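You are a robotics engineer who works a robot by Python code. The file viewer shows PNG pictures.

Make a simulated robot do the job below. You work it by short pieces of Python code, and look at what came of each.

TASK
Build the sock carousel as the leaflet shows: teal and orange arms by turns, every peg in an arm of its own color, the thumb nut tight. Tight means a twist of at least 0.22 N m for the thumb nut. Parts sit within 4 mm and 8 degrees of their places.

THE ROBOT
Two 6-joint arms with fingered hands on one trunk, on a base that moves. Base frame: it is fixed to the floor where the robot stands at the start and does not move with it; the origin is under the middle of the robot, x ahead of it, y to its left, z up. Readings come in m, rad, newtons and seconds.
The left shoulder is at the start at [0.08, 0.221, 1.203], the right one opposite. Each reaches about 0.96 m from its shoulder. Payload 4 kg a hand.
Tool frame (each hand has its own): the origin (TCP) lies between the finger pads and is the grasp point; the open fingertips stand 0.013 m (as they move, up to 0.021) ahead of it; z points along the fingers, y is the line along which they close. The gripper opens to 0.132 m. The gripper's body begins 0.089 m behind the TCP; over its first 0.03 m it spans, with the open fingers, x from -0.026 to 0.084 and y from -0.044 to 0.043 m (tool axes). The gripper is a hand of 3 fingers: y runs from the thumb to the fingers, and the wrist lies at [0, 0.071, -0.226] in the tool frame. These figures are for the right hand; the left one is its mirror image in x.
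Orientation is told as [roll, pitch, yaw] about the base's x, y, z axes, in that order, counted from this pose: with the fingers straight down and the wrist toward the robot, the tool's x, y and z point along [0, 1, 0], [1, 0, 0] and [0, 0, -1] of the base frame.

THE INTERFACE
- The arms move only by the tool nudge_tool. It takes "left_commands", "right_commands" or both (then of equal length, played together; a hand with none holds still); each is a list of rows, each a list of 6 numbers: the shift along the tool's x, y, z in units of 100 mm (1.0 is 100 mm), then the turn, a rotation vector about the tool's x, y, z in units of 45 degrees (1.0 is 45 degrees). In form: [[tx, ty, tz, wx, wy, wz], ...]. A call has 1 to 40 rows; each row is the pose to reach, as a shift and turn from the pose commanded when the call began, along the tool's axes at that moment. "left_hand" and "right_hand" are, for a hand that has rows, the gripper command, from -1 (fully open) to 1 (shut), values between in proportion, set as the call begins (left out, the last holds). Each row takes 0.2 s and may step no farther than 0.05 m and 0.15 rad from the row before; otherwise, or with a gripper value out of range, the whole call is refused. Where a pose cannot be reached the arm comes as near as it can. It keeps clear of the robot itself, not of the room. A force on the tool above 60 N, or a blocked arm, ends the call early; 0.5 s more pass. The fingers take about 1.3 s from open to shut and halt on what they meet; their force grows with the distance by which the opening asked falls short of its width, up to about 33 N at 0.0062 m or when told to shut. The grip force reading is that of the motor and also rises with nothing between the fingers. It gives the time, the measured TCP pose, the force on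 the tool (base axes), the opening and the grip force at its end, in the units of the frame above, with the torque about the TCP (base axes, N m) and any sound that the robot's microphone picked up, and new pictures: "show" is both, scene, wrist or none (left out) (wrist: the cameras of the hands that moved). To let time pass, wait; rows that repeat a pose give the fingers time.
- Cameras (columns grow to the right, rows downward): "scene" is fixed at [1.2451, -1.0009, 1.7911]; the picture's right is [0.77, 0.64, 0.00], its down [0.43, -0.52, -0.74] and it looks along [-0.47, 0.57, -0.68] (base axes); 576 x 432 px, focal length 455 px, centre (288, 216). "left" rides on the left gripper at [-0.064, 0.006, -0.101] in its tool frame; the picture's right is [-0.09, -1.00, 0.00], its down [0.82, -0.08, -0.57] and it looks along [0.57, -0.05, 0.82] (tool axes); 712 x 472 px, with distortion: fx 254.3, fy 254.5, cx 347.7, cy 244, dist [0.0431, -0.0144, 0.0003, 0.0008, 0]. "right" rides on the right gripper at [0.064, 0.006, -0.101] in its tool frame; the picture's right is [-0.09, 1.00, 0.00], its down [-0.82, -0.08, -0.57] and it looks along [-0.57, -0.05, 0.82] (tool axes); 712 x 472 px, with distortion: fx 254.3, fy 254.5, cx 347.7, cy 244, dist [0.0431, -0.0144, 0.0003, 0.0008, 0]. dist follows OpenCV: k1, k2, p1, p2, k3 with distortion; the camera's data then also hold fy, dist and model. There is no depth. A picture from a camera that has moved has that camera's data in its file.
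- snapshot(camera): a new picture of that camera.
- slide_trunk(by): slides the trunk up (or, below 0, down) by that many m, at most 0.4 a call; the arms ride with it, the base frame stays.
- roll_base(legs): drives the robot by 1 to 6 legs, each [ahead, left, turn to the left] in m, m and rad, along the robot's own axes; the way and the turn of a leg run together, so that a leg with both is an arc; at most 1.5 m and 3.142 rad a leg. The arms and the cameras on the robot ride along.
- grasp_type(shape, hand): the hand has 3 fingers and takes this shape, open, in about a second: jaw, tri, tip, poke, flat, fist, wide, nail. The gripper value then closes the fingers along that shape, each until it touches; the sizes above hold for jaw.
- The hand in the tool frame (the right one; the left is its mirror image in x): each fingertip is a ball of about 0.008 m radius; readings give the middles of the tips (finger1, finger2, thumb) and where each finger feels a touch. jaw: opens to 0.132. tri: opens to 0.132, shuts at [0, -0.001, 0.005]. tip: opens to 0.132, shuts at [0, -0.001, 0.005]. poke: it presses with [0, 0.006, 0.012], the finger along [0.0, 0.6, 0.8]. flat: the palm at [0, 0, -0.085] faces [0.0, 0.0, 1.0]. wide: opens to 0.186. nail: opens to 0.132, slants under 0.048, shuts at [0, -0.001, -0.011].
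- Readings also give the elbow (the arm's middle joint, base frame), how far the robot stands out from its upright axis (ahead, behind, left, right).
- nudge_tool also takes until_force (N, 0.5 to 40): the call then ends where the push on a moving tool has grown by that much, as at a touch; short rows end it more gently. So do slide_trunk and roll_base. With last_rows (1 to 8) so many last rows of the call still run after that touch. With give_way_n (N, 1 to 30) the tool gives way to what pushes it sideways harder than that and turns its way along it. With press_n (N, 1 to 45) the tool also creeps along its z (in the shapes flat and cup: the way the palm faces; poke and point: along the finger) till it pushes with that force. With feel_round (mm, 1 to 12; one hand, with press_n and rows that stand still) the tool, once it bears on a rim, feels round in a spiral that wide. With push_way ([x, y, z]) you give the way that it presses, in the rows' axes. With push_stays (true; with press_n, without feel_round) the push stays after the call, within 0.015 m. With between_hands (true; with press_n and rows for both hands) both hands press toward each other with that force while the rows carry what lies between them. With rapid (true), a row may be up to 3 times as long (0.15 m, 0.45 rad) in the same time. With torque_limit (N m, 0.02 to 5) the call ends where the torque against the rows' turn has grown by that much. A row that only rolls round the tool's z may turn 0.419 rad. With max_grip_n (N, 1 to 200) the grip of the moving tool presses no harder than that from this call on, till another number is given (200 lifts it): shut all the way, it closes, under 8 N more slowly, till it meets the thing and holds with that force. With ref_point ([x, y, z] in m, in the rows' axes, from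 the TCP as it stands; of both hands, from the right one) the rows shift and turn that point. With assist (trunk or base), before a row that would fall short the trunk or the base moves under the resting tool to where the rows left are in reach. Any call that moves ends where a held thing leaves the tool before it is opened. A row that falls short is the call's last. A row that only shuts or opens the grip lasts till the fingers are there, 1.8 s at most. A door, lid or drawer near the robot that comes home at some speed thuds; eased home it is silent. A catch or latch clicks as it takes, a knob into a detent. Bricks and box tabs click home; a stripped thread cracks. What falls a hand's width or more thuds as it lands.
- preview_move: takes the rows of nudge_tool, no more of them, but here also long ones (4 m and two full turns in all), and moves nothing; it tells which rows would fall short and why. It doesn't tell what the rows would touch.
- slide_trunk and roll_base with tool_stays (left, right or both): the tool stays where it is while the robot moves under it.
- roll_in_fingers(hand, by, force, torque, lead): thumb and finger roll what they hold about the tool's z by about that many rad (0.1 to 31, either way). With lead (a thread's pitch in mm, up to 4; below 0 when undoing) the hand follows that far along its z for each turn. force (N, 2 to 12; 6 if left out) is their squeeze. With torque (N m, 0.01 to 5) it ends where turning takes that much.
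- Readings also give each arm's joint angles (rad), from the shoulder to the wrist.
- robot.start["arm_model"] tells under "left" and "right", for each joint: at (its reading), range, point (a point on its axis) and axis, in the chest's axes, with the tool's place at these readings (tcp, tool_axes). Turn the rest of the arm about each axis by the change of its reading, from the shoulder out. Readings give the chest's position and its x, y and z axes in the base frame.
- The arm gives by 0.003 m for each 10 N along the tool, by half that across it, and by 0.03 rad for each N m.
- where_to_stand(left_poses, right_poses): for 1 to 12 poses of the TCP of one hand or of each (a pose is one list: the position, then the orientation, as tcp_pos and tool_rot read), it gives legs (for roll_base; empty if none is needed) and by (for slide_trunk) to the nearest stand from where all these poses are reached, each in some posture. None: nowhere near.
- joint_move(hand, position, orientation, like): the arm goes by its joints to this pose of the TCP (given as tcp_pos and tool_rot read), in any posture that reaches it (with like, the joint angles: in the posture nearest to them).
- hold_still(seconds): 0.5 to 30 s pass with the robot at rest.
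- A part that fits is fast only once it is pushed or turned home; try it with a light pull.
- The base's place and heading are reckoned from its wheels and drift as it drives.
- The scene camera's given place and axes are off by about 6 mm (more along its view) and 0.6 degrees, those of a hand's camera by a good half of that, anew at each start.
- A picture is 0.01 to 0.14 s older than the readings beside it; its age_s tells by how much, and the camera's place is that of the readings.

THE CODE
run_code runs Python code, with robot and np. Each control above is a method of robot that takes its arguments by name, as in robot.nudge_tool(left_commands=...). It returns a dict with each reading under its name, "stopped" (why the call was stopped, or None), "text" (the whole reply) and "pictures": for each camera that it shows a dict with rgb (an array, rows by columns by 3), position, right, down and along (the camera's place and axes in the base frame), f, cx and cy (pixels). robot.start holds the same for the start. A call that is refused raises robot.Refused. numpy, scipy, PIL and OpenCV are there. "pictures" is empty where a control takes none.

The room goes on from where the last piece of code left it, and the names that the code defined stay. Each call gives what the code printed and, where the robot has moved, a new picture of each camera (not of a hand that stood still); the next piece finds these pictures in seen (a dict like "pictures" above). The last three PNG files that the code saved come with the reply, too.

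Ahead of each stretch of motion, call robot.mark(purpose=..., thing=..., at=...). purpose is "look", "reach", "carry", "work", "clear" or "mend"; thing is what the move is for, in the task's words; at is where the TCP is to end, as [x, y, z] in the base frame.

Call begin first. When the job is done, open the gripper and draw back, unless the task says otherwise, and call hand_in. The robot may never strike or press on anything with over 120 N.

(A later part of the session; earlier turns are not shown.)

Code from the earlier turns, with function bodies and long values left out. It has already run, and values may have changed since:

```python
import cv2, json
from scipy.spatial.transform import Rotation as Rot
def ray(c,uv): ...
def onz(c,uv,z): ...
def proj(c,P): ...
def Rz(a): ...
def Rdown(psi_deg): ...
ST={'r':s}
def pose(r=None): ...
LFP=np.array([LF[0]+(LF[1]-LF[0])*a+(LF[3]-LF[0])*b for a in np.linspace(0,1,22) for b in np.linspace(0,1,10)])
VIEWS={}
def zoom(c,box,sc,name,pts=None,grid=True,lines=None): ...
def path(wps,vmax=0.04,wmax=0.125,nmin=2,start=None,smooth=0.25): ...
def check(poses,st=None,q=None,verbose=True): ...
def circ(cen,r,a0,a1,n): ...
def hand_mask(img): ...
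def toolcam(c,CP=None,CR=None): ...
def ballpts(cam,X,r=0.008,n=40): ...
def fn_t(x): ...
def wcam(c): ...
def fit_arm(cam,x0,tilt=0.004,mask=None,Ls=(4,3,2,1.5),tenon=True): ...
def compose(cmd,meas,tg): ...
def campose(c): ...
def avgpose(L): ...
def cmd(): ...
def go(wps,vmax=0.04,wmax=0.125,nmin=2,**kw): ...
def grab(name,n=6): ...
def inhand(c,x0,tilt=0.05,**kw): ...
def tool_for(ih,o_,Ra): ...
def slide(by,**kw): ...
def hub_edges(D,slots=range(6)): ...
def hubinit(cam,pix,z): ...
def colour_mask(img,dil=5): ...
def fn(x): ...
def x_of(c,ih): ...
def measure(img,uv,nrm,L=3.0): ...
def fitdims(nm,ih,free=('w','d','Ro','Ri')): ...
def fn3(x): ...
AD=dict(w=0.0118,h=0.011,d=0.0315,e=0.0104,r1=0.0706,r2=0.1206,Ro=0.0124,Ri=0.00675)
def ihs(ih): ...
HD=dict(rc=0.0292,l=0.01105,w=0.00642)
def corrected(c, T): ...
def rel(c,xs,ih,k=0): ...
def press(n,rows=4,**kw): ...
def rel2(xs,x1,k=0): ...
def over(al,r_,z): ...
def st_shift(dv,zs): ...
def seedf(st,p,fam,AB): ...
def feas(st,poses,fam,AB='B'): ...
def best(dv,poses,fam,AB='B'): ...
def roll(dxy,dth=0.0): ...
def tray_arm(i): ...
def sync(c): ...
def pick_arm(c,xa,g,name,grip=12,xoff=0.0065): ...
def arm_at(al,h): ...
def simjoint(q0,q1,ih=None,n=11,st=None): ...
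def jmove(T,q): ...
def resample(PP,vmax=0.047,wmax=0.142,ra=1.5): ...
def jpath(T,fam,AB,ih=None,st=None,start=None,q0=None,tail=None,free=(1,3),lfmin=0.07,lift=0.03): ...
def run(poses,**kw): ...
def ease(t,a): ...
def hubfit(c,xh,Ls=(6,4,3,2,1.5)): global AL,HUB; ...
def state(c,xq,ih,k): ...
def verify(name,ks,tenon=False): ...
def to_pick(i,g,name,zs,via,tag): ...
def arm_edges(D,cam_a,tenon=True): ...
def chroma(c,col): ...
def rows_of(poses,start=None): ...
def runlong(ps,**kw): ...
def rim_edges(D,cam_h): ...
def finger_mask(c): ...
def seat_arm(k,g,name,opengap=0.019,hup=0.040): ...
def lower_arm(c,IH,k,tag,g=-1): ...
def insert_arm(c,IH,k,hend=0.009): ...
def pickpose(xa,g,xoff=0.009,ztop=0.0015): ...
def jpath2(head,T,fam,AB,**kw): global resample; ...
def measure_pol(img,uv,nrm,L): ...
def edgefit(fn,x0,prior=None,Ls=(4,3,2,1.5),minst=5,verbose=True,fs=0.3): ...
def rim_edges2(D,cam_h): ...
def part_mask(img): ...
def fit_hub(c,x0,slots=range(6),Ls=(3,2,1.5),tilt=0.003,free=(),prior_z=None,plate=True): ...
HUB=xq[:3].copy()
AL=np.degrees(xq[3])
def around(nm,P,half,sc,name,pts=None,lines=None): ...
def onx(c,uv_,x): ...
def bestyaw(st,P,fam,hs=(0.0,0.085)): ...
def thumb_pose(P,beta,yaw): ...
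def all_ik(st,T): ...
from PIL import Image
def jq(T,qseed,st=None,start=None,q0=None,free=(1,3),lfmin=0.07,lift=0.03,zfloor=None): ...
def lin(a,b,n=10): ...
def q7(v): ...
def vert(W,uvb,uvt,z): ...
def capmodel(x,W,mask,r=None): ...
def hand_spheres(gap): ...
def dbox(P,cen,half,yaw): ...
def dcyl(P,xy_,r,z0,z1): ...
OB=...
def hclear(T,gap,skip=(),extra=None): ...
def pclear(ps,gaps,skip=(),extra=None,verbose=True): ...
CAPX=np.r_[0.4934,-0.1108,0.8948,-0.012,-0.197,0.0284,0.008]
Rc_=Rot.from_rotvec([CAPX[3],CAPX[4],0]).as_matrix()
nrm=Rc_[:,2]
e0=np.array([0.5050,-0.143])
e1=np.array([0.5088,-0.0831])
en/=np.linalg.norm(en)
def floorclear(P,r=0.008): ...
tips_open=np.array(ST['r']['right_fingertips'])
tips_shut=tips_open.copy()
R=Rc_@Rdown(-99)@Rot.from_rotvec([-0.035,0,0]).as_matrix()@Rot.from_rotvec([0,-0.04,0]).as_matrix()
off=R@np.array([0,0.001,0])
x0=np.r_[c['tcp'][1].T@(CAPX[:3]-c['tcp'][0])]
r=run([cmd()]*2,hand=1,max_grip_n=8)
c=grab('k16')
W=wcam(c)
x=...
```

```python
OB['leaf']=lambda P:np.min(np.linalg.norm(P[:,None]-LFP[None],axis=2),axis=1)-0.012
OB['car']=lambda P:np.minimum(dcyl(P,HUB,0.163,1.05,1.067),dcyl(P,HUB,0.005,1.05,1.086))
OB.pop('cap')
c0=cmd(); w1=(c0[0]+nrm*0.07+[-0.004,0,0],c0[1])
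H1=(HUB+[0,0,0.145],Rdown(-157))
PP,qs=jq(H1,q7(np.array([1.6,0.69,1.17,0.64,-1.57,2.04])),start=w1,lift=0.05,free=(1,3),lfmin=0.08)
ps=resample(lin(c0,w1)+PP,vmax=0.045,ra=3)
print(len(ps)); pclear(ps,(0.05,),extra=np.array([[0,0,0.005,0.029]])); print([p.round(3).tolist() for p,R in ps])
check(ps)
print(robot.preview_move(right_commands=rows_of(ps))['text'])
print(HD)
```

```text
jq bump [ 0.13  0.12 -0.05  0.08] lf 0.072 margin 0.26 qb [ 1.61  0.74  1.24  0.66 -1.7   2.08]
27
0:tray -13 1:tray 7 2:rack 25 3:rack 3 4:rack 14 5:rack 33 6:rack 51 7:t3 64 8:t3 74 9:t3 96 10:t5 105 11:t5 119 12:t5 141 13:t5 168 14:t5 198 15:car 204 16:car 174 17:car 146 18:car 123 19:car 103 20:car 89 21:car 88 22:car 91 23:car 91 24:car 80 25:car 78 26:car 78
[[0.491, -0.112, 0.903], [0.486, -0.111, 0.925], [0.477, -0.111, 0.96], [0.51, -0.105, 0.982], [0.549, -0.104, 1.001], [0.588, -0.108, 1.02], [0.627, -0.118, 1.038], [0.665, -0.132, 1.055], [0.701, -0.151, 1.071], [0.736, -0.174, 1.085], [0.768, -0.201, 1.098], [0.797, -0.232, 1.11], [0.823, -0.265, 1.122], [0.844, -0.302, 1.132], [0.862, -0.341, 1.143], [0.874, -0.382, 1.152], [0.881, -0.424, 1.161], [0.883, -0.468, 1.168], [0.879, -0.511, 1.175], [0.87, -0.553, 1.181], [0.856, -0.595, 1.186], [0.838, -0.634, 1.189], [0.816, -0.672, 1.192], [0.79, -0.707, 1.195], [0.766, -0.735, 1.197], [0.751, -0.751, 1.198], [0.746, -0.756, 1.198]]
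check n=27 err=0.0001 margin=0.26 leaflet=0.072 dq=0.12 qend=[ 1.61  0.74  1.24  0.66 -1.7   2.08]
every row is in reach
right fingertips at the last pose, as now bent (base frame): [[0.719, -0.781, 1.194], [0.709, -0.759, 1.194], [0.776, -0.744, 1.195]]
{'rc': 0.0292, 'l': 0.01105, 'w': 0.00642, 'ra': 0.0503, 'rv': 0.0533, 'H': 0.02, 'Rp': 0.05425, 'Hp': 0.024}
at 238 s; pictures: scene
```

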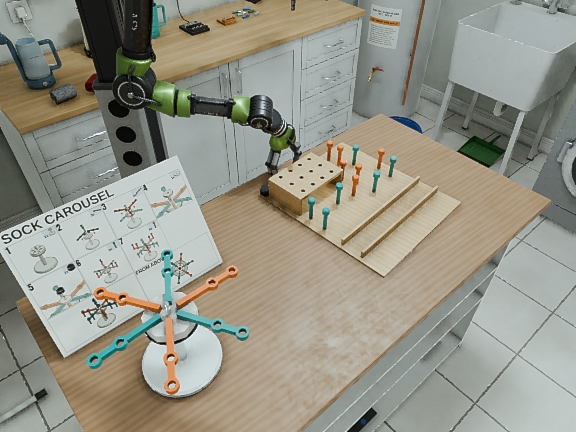

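```python
w1=(c0[0]+nrm*0.115+[0.005,0,0],c0[1])
for via,psi in (((0.62,-0.36,1.15),-135),((0.68,-0.36,1.15),-140),((0.72,-0.40,1.16),-145),((0.76,-0.40,1.16),-145)):
    ps=path([w1,(np.array(via),Rdown(psi)),H1],vmax=0.043,wmax=0.12,start=c0,smooth=0.6)
    print(via,len(ps)); check(ps); pclear(ps,(0.05,),extra=np.array([[0.02,0,0.005,0.009],[-0.02,0,0.005,0.009]]))
```

```text
(0.62, -0.36, 1.15) 22
check n=22 err=0.0000 margin=0.12 leaflet=0.027 dq=0.18 qend=[ 1.61  0.74  1.24  0.66 -1.7   2.08]
0:tray 7 1:rack 16 2:rack 29 3:rack 53 4:rack 70 5:rack 87 6:rack 103 7:rack 122 8:leaf 141 9:leaf 125 10:leaf 114 11:leaf 109 12:leaf 111 13:leaf 122 14:car 112 15:car 97 16:car 98 17:car 103 18:car 106 19:car 95 20:car 97 21:car 99
(0.68, -0.36, 1.15) 23
check n=23 err=0.0000 margin=0.18 leaflet=0.028 dq=0.16 qend=[ 1.61  0.74  1.24  0.66 -1.7   2.08]
0:tray 7 1:rack 16 2:rack 28 3:rack 49 4:rack 65 5:rack 79 6:rack 94 7:rack 111 8:rack 129 9:t4 143 10:leaf 153 11:leaf 148 12:leaf 146 13:leaf 149 14:car 127 15:car 106 16:car 96 17:car 98 18:car 103 19:car 105 20:car 95 21:car 97 22:car 99
(0.72, -0.4, 1.16) 23
check n=23 err=0.0000 margin=0.22 leaflet=0.031 dq=0.16 qend=[ 1.61  0.74  1.24  0.66 -1.7   2.08]
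0:tray 7 1:rack 16 2:rack 28 3:rack 49 4:rack 64 5:rack 76 6:rack 91 7:rack 107 8:rack 124 9:t4 137 10:t4 158 11:leaf 159 12:leaf 161 13:car 154 14:car 128 15:car 108 16:car 98 17:car 99 18:car 104 19:car 106 20:car 96 21:car 97 22:car 99
(0.76, -0.4, 1.16) 24
check n=24 err=0.0000 margin=0.25 leaflet=0.036 dq=0.16 qend=[ 1.61  0.74  1.24  0.66 -1.7   2.08]
0:tray 7 1:rack 15 2:rack 27 3:rack 47 4:rack 62 5:rack 72 6:rack 86 7:rack 101 8:t4 115 9:t4 124 10:t4 143 11:t5 165 12:leaf 185 13:car 171 14:car 145 15:car 122 16:car 105 17:car 97 18:car 100 19:car 104 20:car 105 21:car 96 22:car 98 23:car 99
at 238 s; pictures: none, as the robot has not moved
```

```python
w1=(c0[0]+nrm*0.11+[0.004,0,0],c0[1])
PP,qs=jq(H1,q7(np.array([1.6,0.69,1.17,0.64,-1.57,2.04])),start=w1,lift=0.04,free=(1,3),lfmin=0.068)
ps=resample(lin(c0,w1)+PP,vmax=0.045,ra=3)
cl=pclear(ps,(0.05,),extra=np.array([[0.02,0,0.005,0.009],[-0.02,0,0.005,0.009]]))
assert min(v for k,v in cl[1:])>0.012
robot.mark(purpose='carry',thing='cap onto the stud',at=[float(HUB[0]),float(HUB[1]),1.079])
r=run(ps,lfmin=0.05)
c=grab('k17'); Image.fromarray(c['rgb']).resize((1424,944),Image.LANCZOS).save('z1.png')
print(r['right_fingertips'])
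```

```text
jq bump [ 0.05  0.2  -0.04  0.06] lf 0.059 margin 0.26 qb [ 1.61  0.74  1.24  0.66 -1.7   2.08]
0:tray 4 1:rack 14 2:rack 21 3:rack 51 4:rack 59 5:rack 72 6:rack 90 7:rack 105 8:t4 116 9:t4 121 10:t4 134 11:t5 144 12:t5 160 13:t5 183 14:t5 212 15:car 182 16:car 153 17:car 128 18:car 110 19:car 104 20:car 106 21:car 109 22:car 99 23:car 98 24:car 99 25:car 99
check n=26 err=0.0001 margin=0.26 leaflet=0.059 dq=0.13 qend=[ 1.61  0.74  1.24  0.66 -1.7   2.08]
t=244.6 stop=None tcp=[0.7462, -0.7579, 1.1991] rot=[0.004, -0.003, -2.738] F=[0.5, -0.5, -0.6] M=[0.0, 0.03, 0.02] gap=0.0508 grip=8.6 base=[0.0706, -0.2211, 0.755] chest=[0.0712, -0.2198, 1.5701] q=[1.611, 0.742, 0.0, 1.253, 0.663, -1.703, 2.075]
    right_touch : [[0.0092, 0.0278, 0.0045], [-0.0115, 0.0278, 0.0049], [-0.0007, -0.0273, 0.0042]]
   read-cmd mm [ 0.2 -1.6  0.7] mrad [-5.  1.  2.]
[[0.0115, 0.0325, 0.0053], [-0.0124, 0.0341, 0.0048], [0.0006, -0.0333, 0.0038]]
at 245 s; pictures: scene, right, z1.png
```

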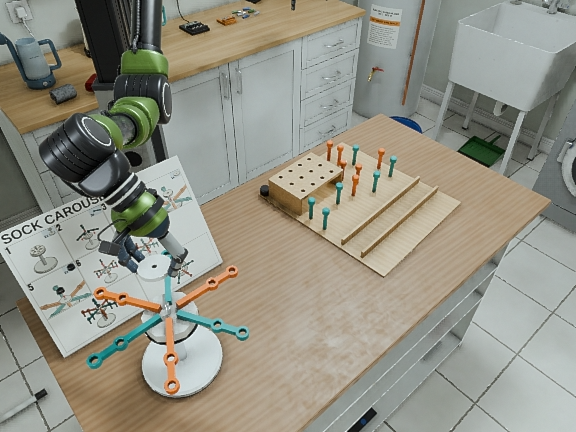

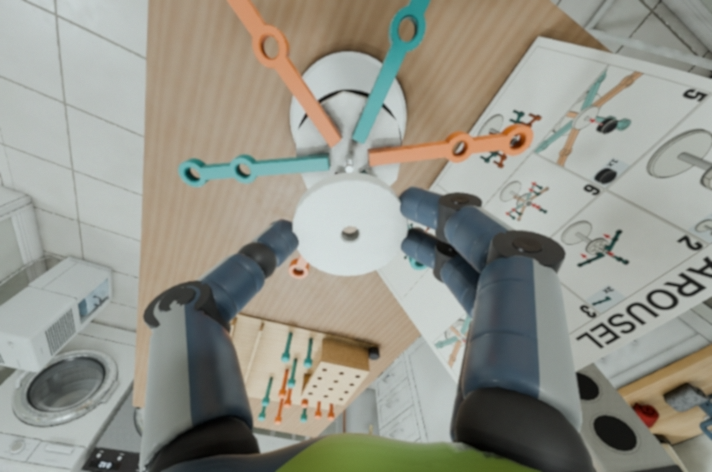

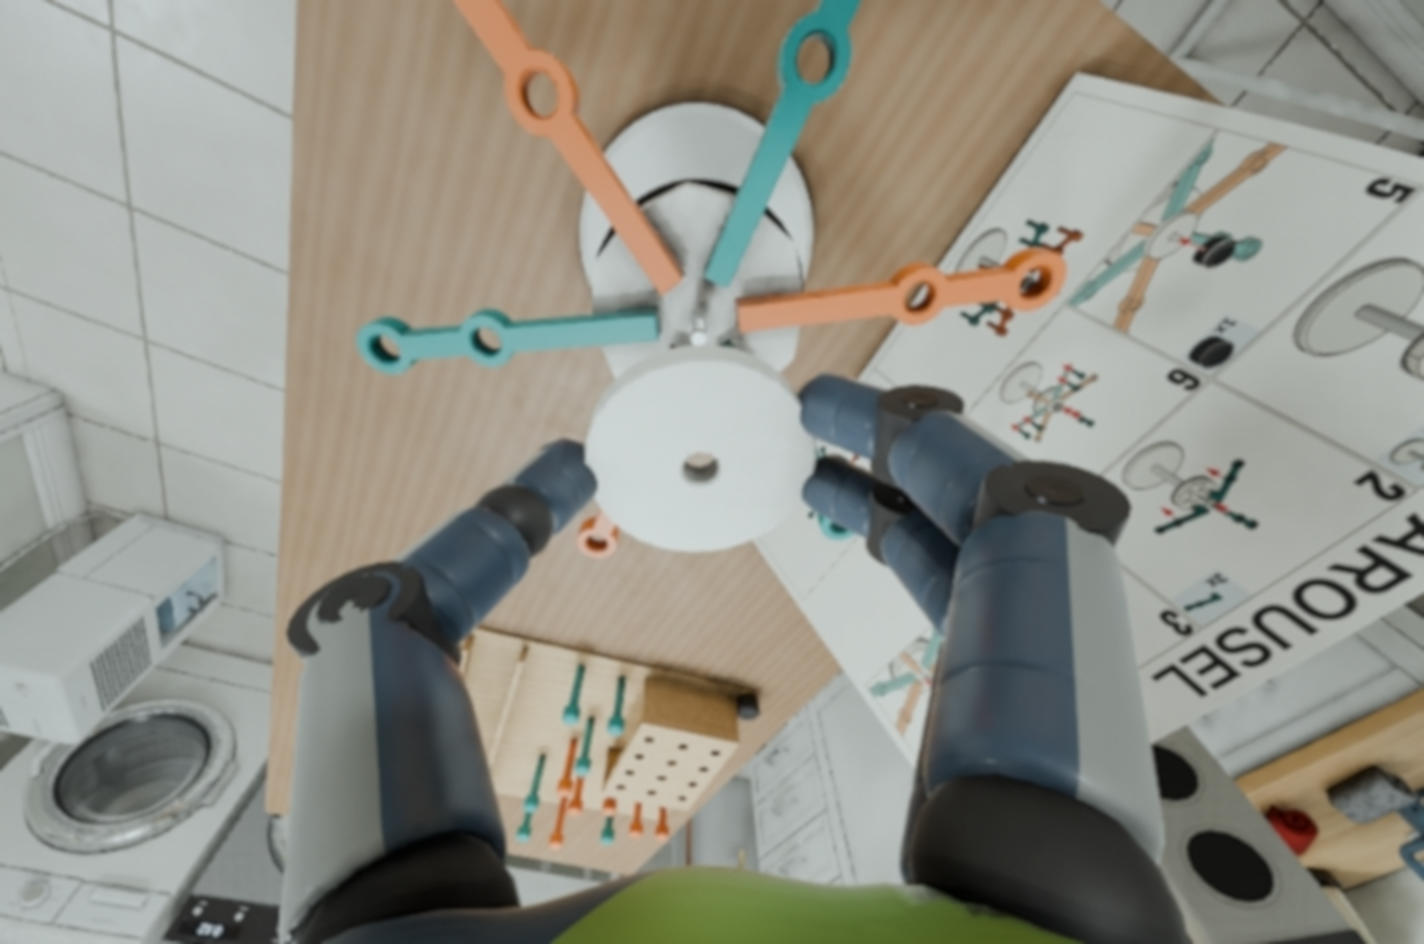

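```python
print(AD)
zoom(c,(290,110,410,260),7,'z1.png')
```

```text
{'w': 0.0118, 'h': 0.0118, 'd': 0.0318, 'e': 0.0104, 'r1': 0.0706, 'r2': 0.1206, 'Ro': 0.0124, 'Ri': 0.00675}
at 245 s; pictures: z1.png
```

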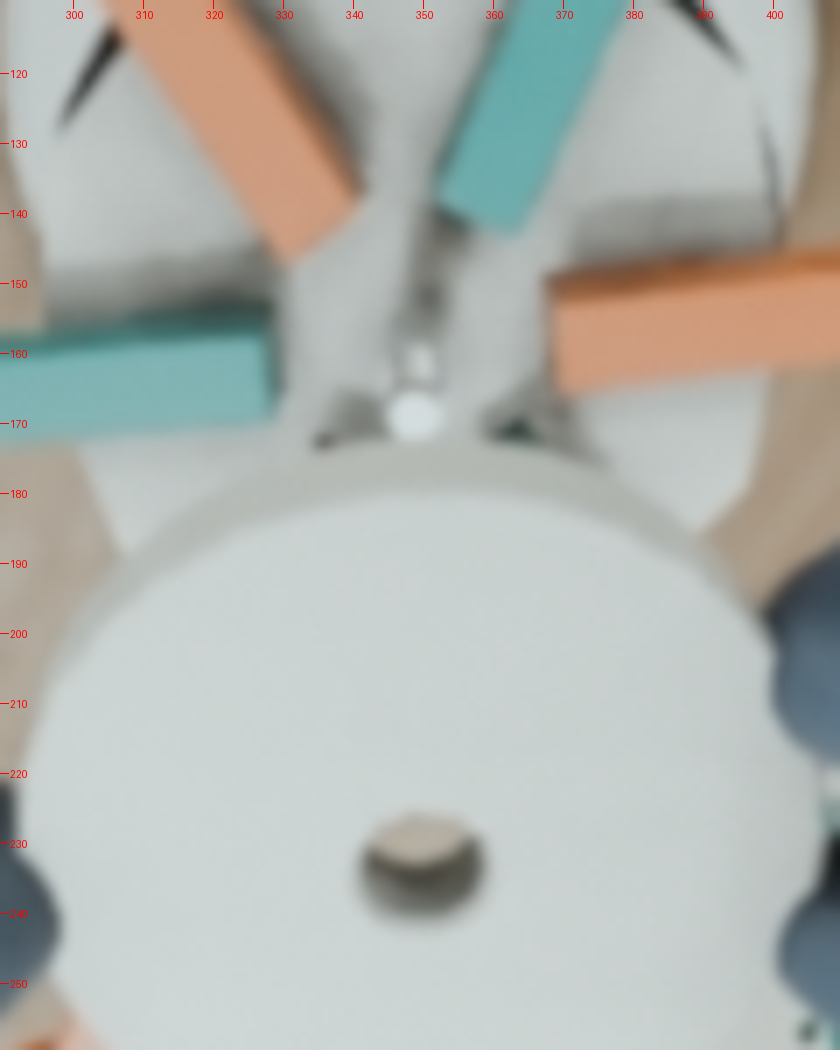

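```python
def carpose(x,k):
    # x: cx,cy,ztop,al, then 6 x (dyaw,droop,droll,dr,dlat)
    a=x[3]+np.radians(60*k); e=x[4+5*k:9+5*k]
    o_=np.array(x[:3])+Rz(a)@[0.029+e[3],e[4],0]
    return o_,Rz(a+e[0])@Rot.from_rotvec([e[2],e[1],0]).as_matrix()
CSIG=np.tile([0.02,0.01,0.02,0.0004,0.0003],6)
def carfn(cam,x0,mask,ks=range(6)):
    E={}
    for k in ks:
        o_,Ra=carpose(x0,k); E[k]=arm_edges(AD,Ra.T@(cam['position']-o_),False)
    def fn(x):
        out=[]
        for k in ks:
            o_,Ra=carpose(x,k); out.append((cam,E[k][0]@Ra.T+o_,E[k][1]@Ra.T,mask))
        return out
    return fn
def capmask(c,capT,r=0.0295):
    ct=toolcam(c); m_=np.zeros((472,712),np.uint8)
    P=np.r_[circ([0,0,0],r,0,360,40)[0],circ([0,0,0.009],r,0,360,40)[0]]@capT[1].T+capT[0]
    cv2.fillConvexPoly(m_,cv2.convexHull(proj(ct,P).round().astype(np.int32)),1); return cv2.dilate(m_,np.ones((5,5),np.uint8))>0
def handmask2(c,gap=None):
    gap=ST['r']['right_finger_gap'] if gap is None else gap
    ct=toolcam(c); m_=np.zeros((472,712),np.uint8)
    for x_,y_,z_,r_ in hand_spheres(gap)[:-4]:
        P=proj(ct,ballpts(ct,np.array([x_,y_,z_]),r_*1.15+0.001,16)[0]); cv2.fillConvexPoly(m_,np.clip(P,-2000,2000).round().astype(np.int32),1)
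    m_[430:]=1
    return (m_>0)|hand_mask(c['rgb'])
def fit_cap_inhand(c,x0=None):
    ct=toolcam(c); x0=np.r_[0,0.0005,0.0013,0,0,0.0284,0.008] if x0 is None else x0
    hm=hand_mask(c['rgb'])
    def fn(x):
        R=Rot.from_rotvec([x[3],x[4],0]).as_matrix(); cen=x[:3]; out=[]
        X,T=circ([0,0,0],x[5],0,355,72); out.append((ct,X@R.T+cen,T@R.T,hm))
        X,T=circ([0,0,x[6]],x[5],-50,50,24); out.append((ct,X@R.T+cen,T@R.T,hm))
        X,T=circ([0,0,0],x[7],0,345,24); out.append((ct,X@R.T+cen,T@R.T,hm))
        return out
    x=edgefit(fn,np.r_[x0[:7],0.0045],prior=lambda x:np.r_[(x[5]-0.0284)/0.00001,(x[6]-0.008)/0.001],Ls=(4,3,2,1.5),minst=3)
    return x
c=VIEWS['k17']; sync(c); W=wcam(c)
xc=fit_cap_inhand(c); print('cap in tool',xc.round(4)); U1=ST['used']
capT=(xc[:3],Rot.from_rotvec([xc[3],xc[4],0]).as_matrix())
stud=onz(W,(348.6,168.9),1.085); print('stud',stud)
X0=np.r_[stud[:2],1.066,np.radians(AL),np.zeros(30)]
mk=capmask(c,capT)|handmask2(c)
CAR=edgefit(carfn(W,X0,mk),X0,prior=lambda x:0.3*x[4:]/CSIG,Ls=(8,5,3,2,1.5))
print(CAR[:3].round(4),np.degrees(CAR[3]).round(2)); print(CAR[4:].reshape(6,5).round(4))
zoom(c,(150,0,560,290),3,'z1.png',pts=np.r_[ST['used'],U1])
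v=ray(W,(348.6,168.9)); o=W['position']; t=(CAR[:2]-o[:2])@v[:2]/(v[:2]@v[:2]); print('stud top',o+v*t)
```

```text
sync [ 0.6 -1.4  0.6]
fit n=97 med=0.19 in=0.92
cap in tool [-0.0003  0.0007  0.0009  0.0455  0.0484  0.0284  0.0086  0.0045]
stud [ 0.7443 -0.7527  1.085 ]
fit n=404 med=0.18 in=0.91
[ 0.7445 -0.7537  1.0681] 143.45
[[ 0.     -0.     -0.     -0.     -0.    ]
 [ 0.0063  0.0285  0.033   0.0005  0.0001]
 [ 0.0042  0.0012  0.0107  0.001  -0.0001]
 [-0.011  -0.002  -0.1191  0.0006  0.0001]
 [-0.0057  0.0368 -0.0301  0.0012  0.0001]
 [-0.0085  0.0293 -0.0021  0.0001 -0.    ]]
stud top [ 0.7446 -0.7537  1.0881]
at 245 s; pictures: z1.png
```

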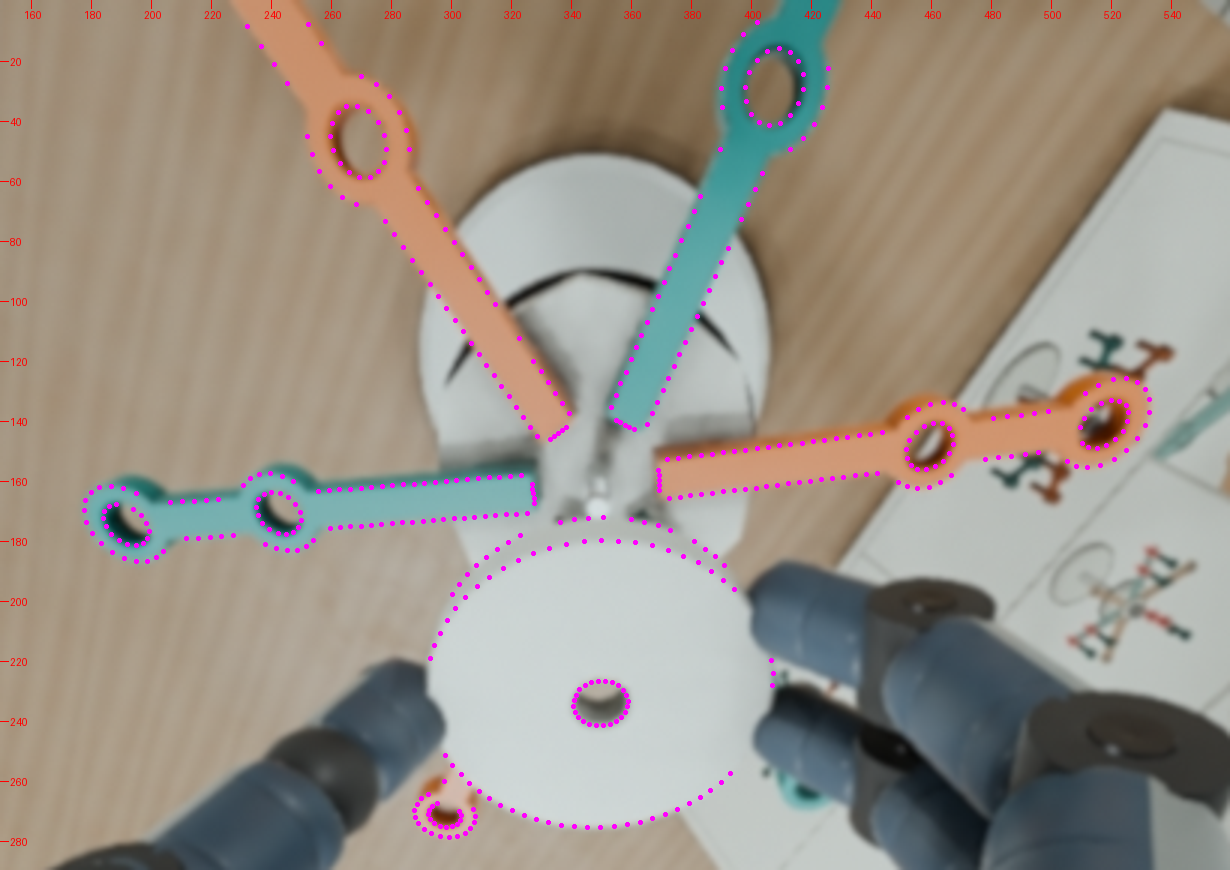

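```python
ct=toolcam(c); hm=hand_mask(c['rgb'])
def fn(x):
    R=Rot.from_rotvec([x[3],x[4],0]).as_matrix(); X,T=circ([0,0,0],0.0284,0,357.5,144); return [(ct,X@R.T+x[:3],T@R.T,hm)]
xa=edgefit(fn,xc[:5],Ls=(2,1.5),minst=2); print(xa.round(4))
tilt=(xa[3:5]+xc[3:5]+np.array([0.025,0.03]))/3; print(tilt)
Rci=Rot.from_rotvec([tilt[0],tilt[1],0]).as_matrix(); hole_t=np.array([xc[0],xc[1],0.0011])+Rci@[0,0,0.008]
STUD=np.array([0.7445,-0.7535,1.087])
Rw=Rdown(-157)@Rci.T
T=(STUD+[0,0,0.007]-Rw@hole_t,Rw)
r=go([corrected(c,T)],vmax=0.025)
c=grab('k18'); Image.fromarray(c['rgb']).resize((1424,944),Image.LANCZOS).save('z2.png')
W=wcam(c); mk=capmask(c,capT)|handmask2(c)
xc2=fit_cap_inhand(c,xc); print('cap in tool',xc2.round(4)); U1=ST['used']
CAR1=CAR.copy()
CAR2=edgefit(carfn(W,CAR1,mk),CAR1,prior=lambda x:0.3*(x[4:]-CAR1[4:])/(CSIG*0.25),Ls=(8,5,3,2,1.5))
print(CAR2[:3].round(4),np.degrees(CAR2[3]).round(2)); print((CAR2-CAR1)[4:].reshape(6,5).round(4))
zoom(c,(50,0,650,380),2.3,'z1.png',pts=np.r_[ST['used'],U1])
hole_w=c['tcp'][0]+c['tcp'][1]@hole_t; print('hole',hole_w,'hole-stud mm',((hole_w[:2]-CAR2[:2])*1e3).round(2))
```

```text
fit n=108 med=0.15 in=0.94
[-0.0003  0.0007  0.0008  0.0454  0.0515]
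[0.0386 0.0433]
check n=6 err=0.0001 margin=0.26 leaflet=0.090 dq=0.06 qend=[ 1.6   0.71  1.03  0.63 -1.54  1.96]
t=246.1 stop=None tcp=[0.7447, -0.7508, 1.1032] rot=[-0.043, -0.035, -2.739] F=[0.3, -0.6, -1.9] M=[0.0, 0.01, -0.02] gap=0.0508 grip=8.3 base=[0.0706, -0.2211, 0.755] chest=[0.0712, -0.2198, 1.5701] q=[1.6, 0.707, 0.0, 1.038, 0.637, -1.546, 1.96]
    right_touch : [[0.0093, 0.0282, 0.0051], [-0.0108, 0.0281, 0.0054], [-0.0007, -0.027, 0.0041]]
   read-cmd mm [-0.6  2.7  0.1] mrad [ 1. -3.  0.]
fit n=100 med=0.13 in=0.86
cap in tool [-0.0002  0.0008  0.0009  0.043   0.044   0.0284  0.0086  0.0045]
fit n=395 med=0.23 in=0.85
[ 0.7454 -0.7547  1.0658] 143.37
[[ 0.0024  0.0175  0.0006 -0.      0.    ]
 [ 0.0043 -0.0036 -0.0013  0.0008 -0.    ]
 [ 0.0014  0.0006  0.0032  0.      0.    ]
 [-0.0024 -0.0001 -0.0018  0.0001 -0.    ]
 [-0.003  -0.0076 -0.0007  0.      0.    ]
 [-0.0012  0.0023 -0.0011  0.0013 -0.    ]]
hole [ 0.7445 -0.7535  1.094 ] hole-stud mm [-0.91  1.17]
at 246 s; pictures: scene, right, z2.png, z1.png
```

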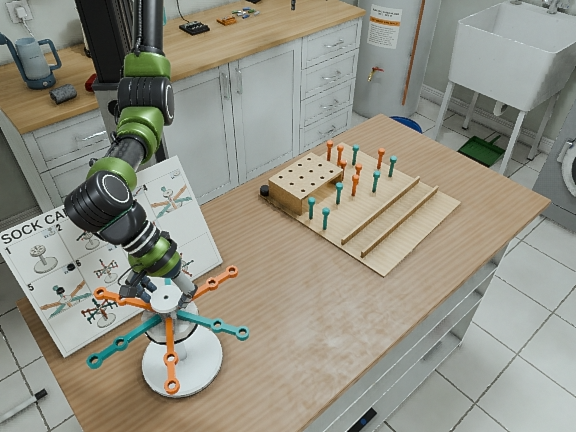

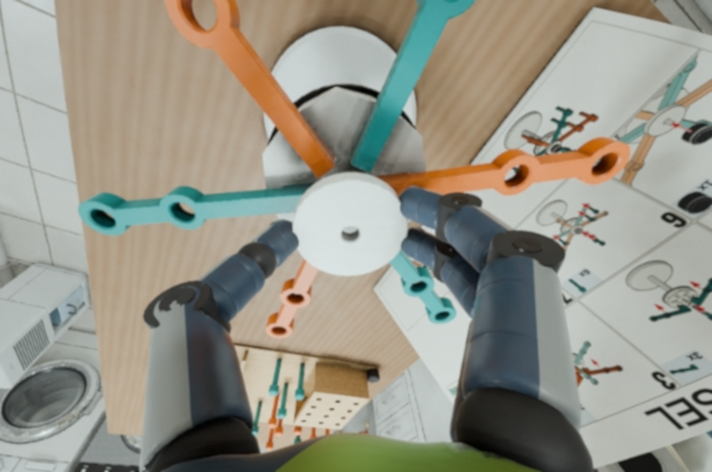

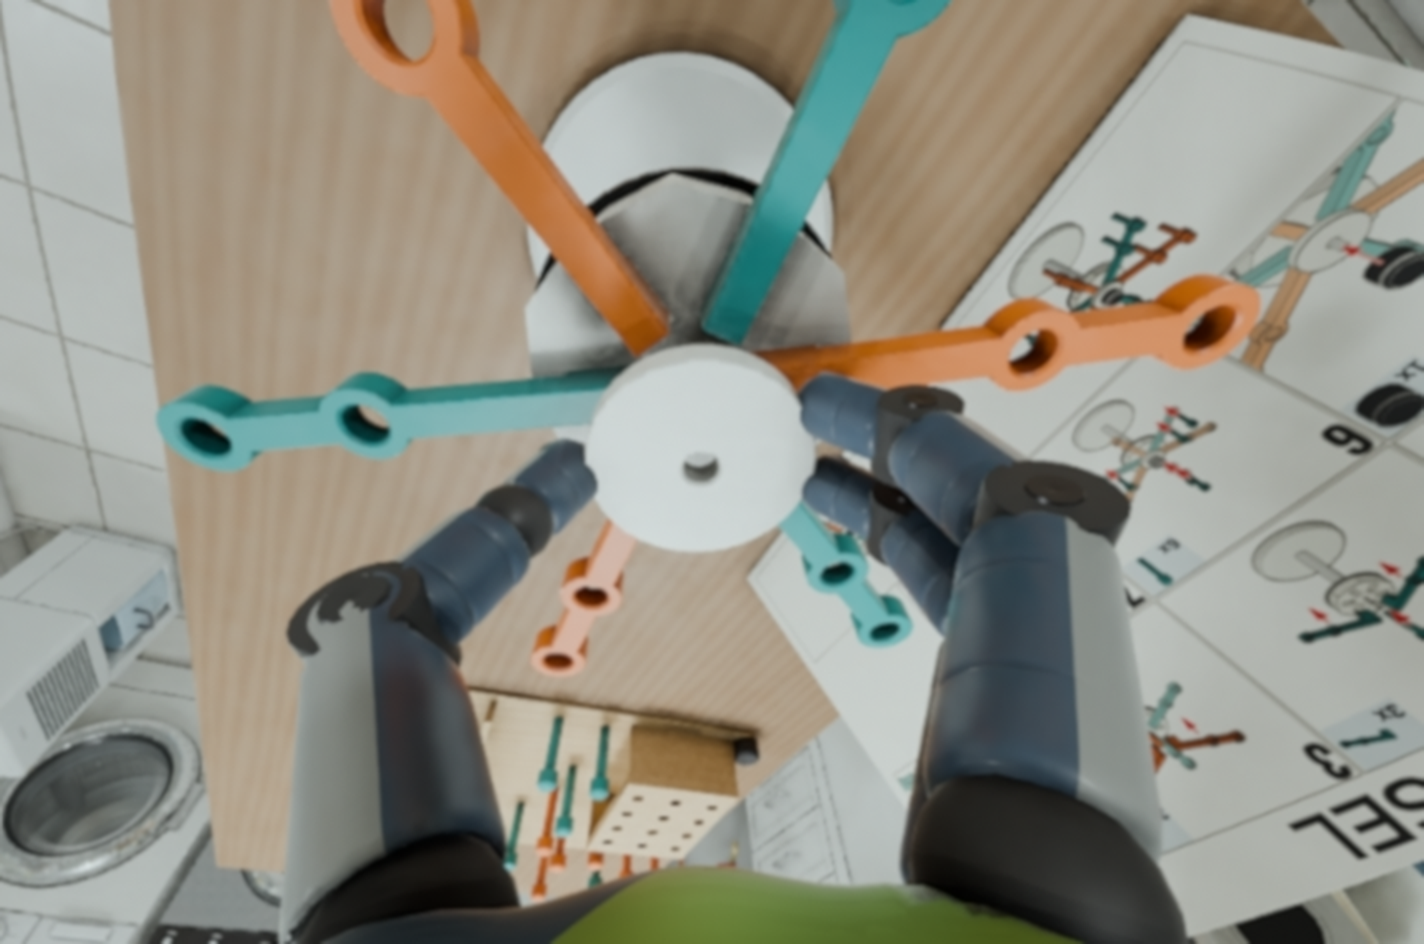

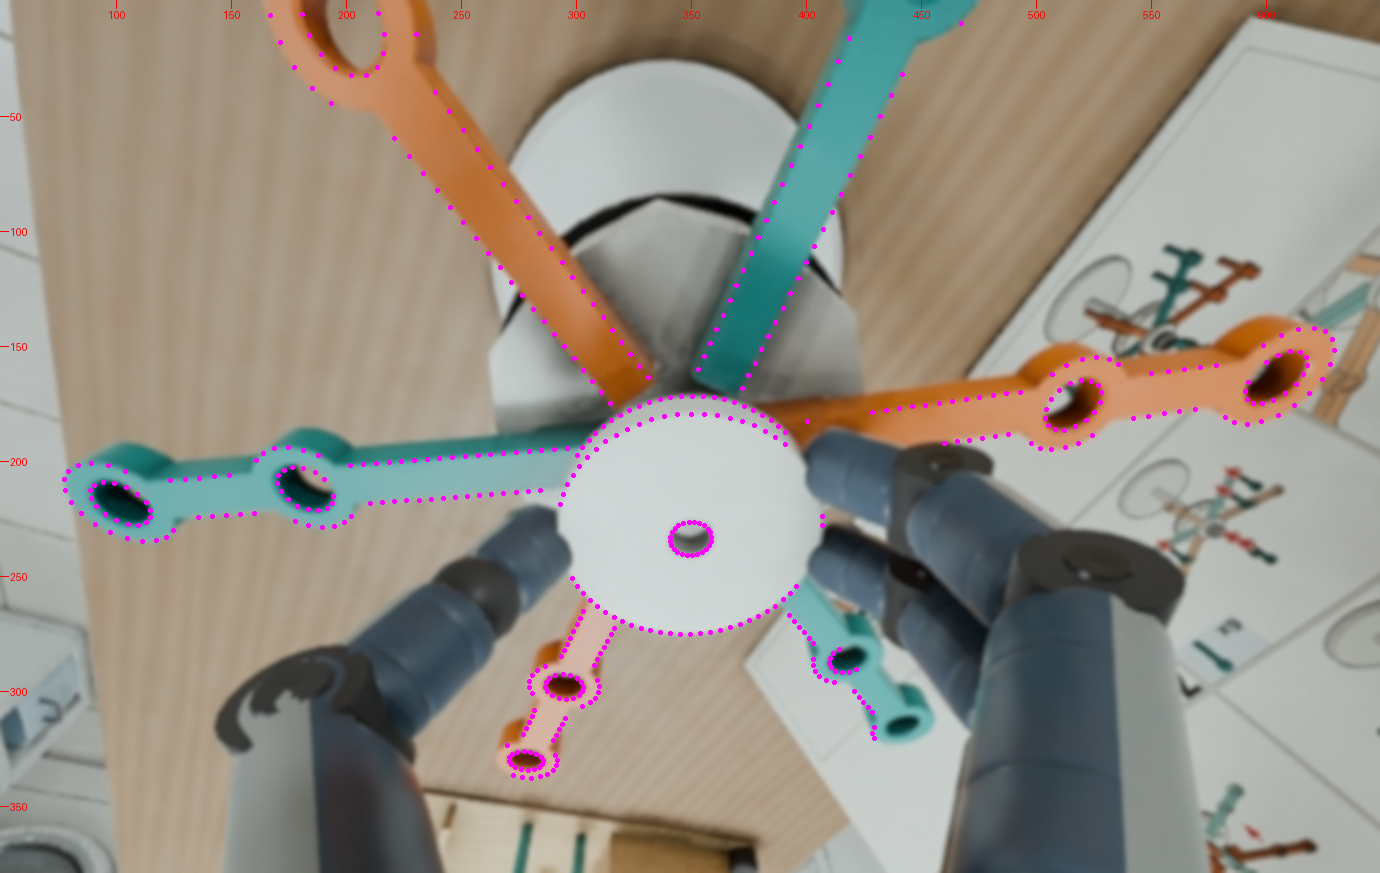

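```python
_fm=finger_mask
for nm,Cx in (('k17',CAR1),('k18',CAR2)):
    cc=VIEWS[nm]
    finger_mask=lambda c_:capmask(c_,capT)|handmask2(c_)
    xq,ph=fit_hub(cc,np.r_[Cx[:2],Cx[2]-0.0118,Cx[3],0,0],slots=[],Ls=(4,3,2,1.5)); print(nm,'hub',xq.round(4),np.degrees(xq[3]).round(2),'arms',Cx[:3].round(4))
finger_mask=_fm
zoom(c,(240,60,450,240),6,'z1.png',pts=ph)
# looser refit
for sc in (0.5,1.0):
    Cn=edgefit(carfn(W,CAR2,mk),CAR2,prior=lambda x:0.3*(x[4:]-np.tile([0,0.02,0,0.0003,0],6))/(CSIG*sc*np.tile([1,1,1,0.3,0.3],6)),Ls=(3,2,1.5)); print(Cn[:3].round(4)); print(Cn[4:].reshape(6,5).round(4))
```

```text
fit n=47 med=0.13 in=0.83
k17 hub [ 0.7445 -0.7534  1.0537  2.4945  0.0007 -0.0004] 142.92 arms [ 0.7445 -0.7537  1.0681]
fit n=29 med=0.04 in=1.00
k18 hub [ 0.7454 -0.7553  1.0536  2.504   0.0008 -0.0002] 143.47 arms [ 0.7454 -0.7547  1.0658]
fit n=401 med=0.21 in=0.86
[ 0.7449 -0.7536  1.0638]
[[ 0.0023  0.0064  0.0006  0.0003  0.    ]
 [ 0.0151  0.0146  0.0069  0.0021  0.    ]
 [-0.0023  0.02   -0.0009  0.0031 -0.    ]
 [-0.0072  0.02   -0.0944  0.0025  0.    ]
 [-0.0163  0.0206 -0.0153  0.0023 -0.    ]
 [-0.0151  0.0254 -0.0028  0.0023 -0.    ]]
fit n=400 med=0.21 in=0.86
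[ 0.7449 -0.7536  1.0636]
[[ 0.0025  0.0046  0.002   0.0003  0.    ]
 [ 0.0151  0.0136  0.0095  0.0022  0.    ]
 [-0.0021  0.0203 -0.0031  0.0031 -0.    ]
 [-0.008   0.0193 -0.0919  0.0026  0.    ]
 [-0.0168  0.0198 -0.0162  0.0024  0.    ]
 [-0.0152  0.0252 -0.0047  0.0025 -0.    ]]
at 246 s; pictures: z1.png
```

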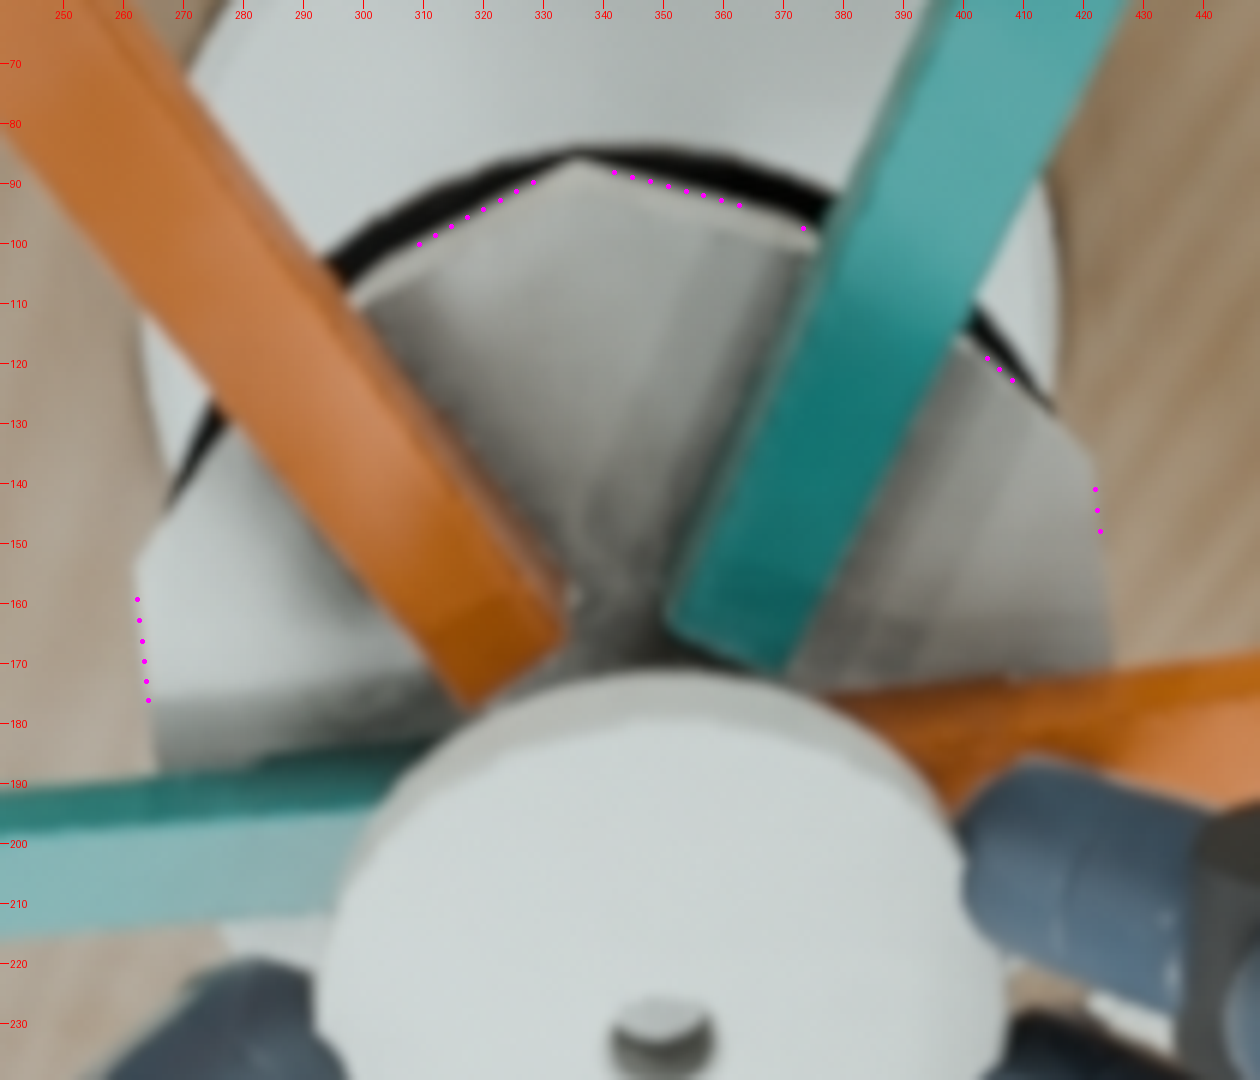

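```python
c0=cmd(); d=np.array([0.0009,-0.0018,0])
ps=[(c0[0]+d*min(1,(i+1)/2)+[0,0,-z],c0[1]) for i,z in enumerate([0.002,0.004,0.006,0.008,0.010,0.012,0.015,0.018,0.021,0.0235,0.0255,0.027,0.028,0.029])]
r=run(ps,until_force=3)
c=grab('k19'); zoom(c,(230,130,470,310),5,'z1.png')
print('cap underside z',(pose()[0]+pose()[1]@hole_t).round(4))
```

```text
check n=14 err=0.0001 margin=0.27 leaflet=0.089 dq=0.02 qend=[ 1.6   0.72  0.94  0.63 -1.47  1.91]
t=248.8 stop=stopped in row 11 (right hand): the force on the tool changed by as much as was asked; the commanded pose now lies on the row's line, as far along as the tool got tcp=[0.7469, -0.7533, 1.083] rot=[-0.042, -0.035, -2.739] F=[-1.1, -0.8, 0.5] M=[0.04, 0.0, -0.01] gap=0.051 grip=8.0 base=[0.0706, -0.2211, 0.755] chest=[0.0714, -0.22, 1.5701] q=[1.602, 0.714, 0.0, 0.97, 0.642, -1.494, 1.92]
    right_touch : [[0.009, 0.0277, 0.0049], [-0.0108, 0.0287, 0.0048], [0.0001, -0.0275, 0.005]]
    stopped in row 11 (right hand) : the force on the tool changed by as much as was asked; the commanded pose now lies on the row's line, as far along as the tool got
   read-cmd mm [0.7 2.  0. ] mrad [ 0. -4.  0.]
cap underside z [ 0.7461 -0.7533  1.0739]
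at 249 s; pictures: scene, right, z1.png
```

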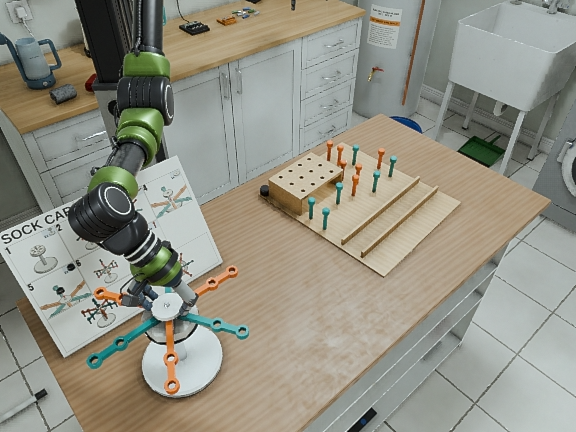

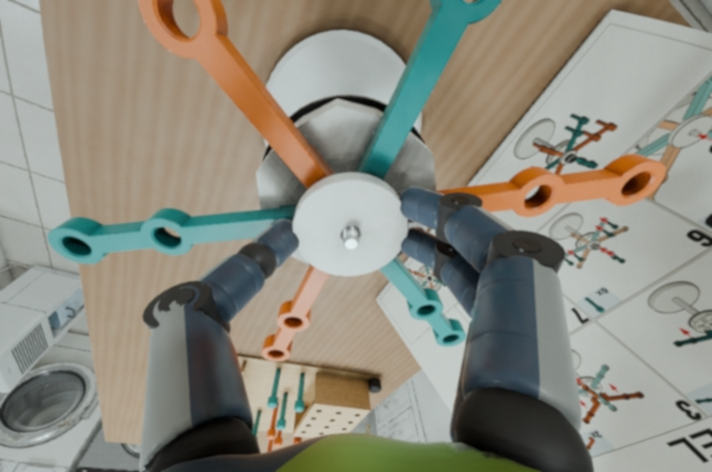

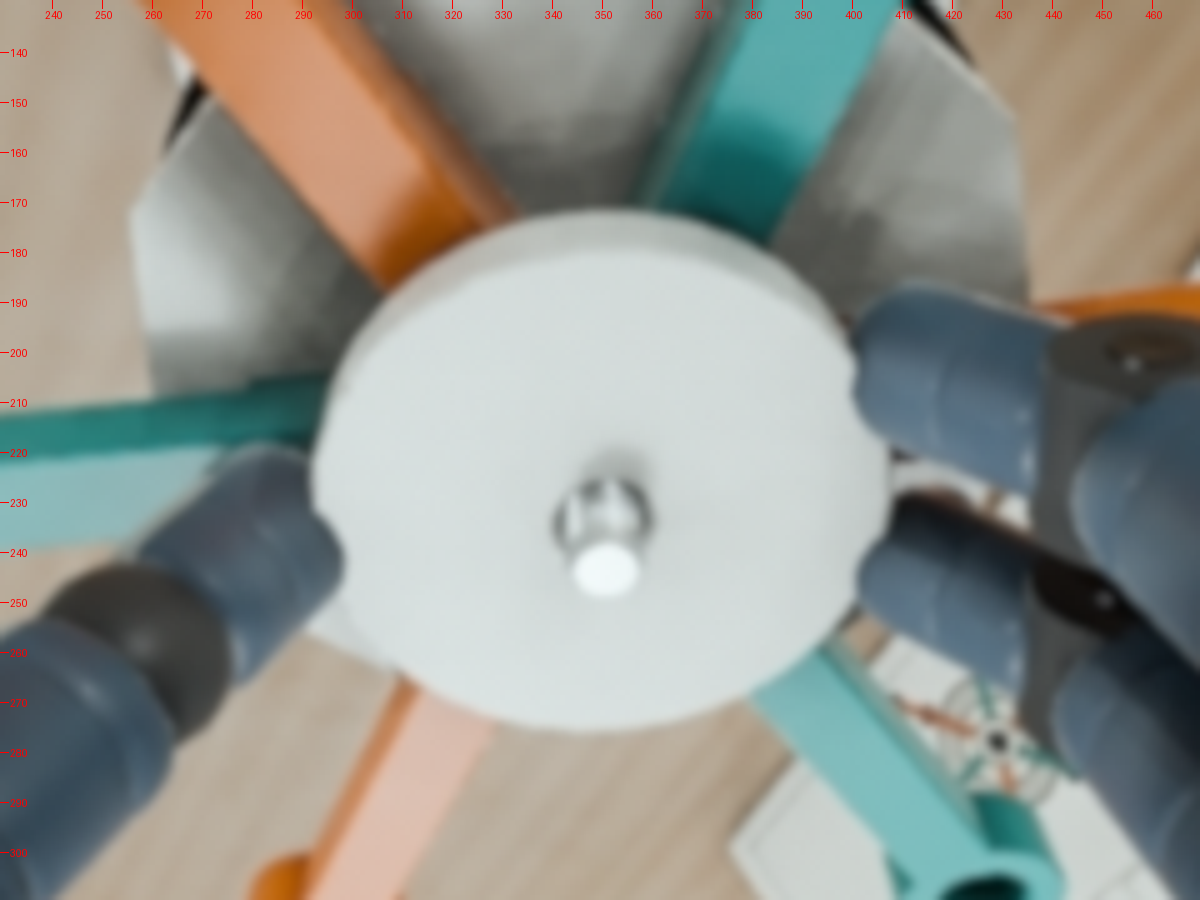

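```python
ct=toolcam(c); v=ray(ct,(350.6,243.5)); o=ct['position']; t=(xc[0]-o[0])/v[0]; print('stud top in tool',o+v*t,'world',pose()[0]+pose()[1]@(o+v*t))
c0=cmd()
ps=[(c0[0]+[0,0,-z],c0[1]) for z in [0.0015,0.003,0.004,0.005,0.006,0.007,0.008]]
r=run(ps,until_force=3.5)
c=grab('k20'); zoom(c,(230,130,470,310),5,'z1.png')
print('cap underside z',(pose()[0]+pose()[1]@hole_t).round(4))
```

```text
stud top in tool [-0.0003  0.001  -0.0073] world [ 0.7462 -0.7537  1.0903]
check n=7 err=0.0000 margin=0.27 leaflet=0.088 dq=0.01 qend=[ 1.6   0.72  0.94  0.63 -1.47  1.91]
t=250.0 stop=stopped in row 3 (right hand): the force on the tool changed by as much as was asked; the commanded pose now lies on the row's line, as far along as the tool got tcp=[0.7466, -0.7548, 1.0824] rot=[-0.042, -0.035, -2.739] F=[-0.9, 0.1, 0.8] M=[0.01, -0.03, 0.01] gap=0.051 grip=8.2 base=[0.0706, -0.2211, 0.755] chest=[0.0714, -0.2199, 1.5701] q=[1.602, 0.716, 0.0, 0.965, 0.642, -1.492, 1.92]
    right_touch : [[0.009, 0.0287, 0.0052], [-0.0111, 0.0283, 0.005], [0.0001, -0.0284, 0.0054]]
    stopped in row 3 (right hand) : the force on the tool changed by as much as was asked; the commanded pose now lies on the row's line, as far along as the tool got
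   read-cmd mm [0.4 0.5 0. ] mrad [ 0. -4.  0.]
cap underside z [ 0.7458 -0.7548  1.0733]
at 250 s; pictures: scene, z1.png
```

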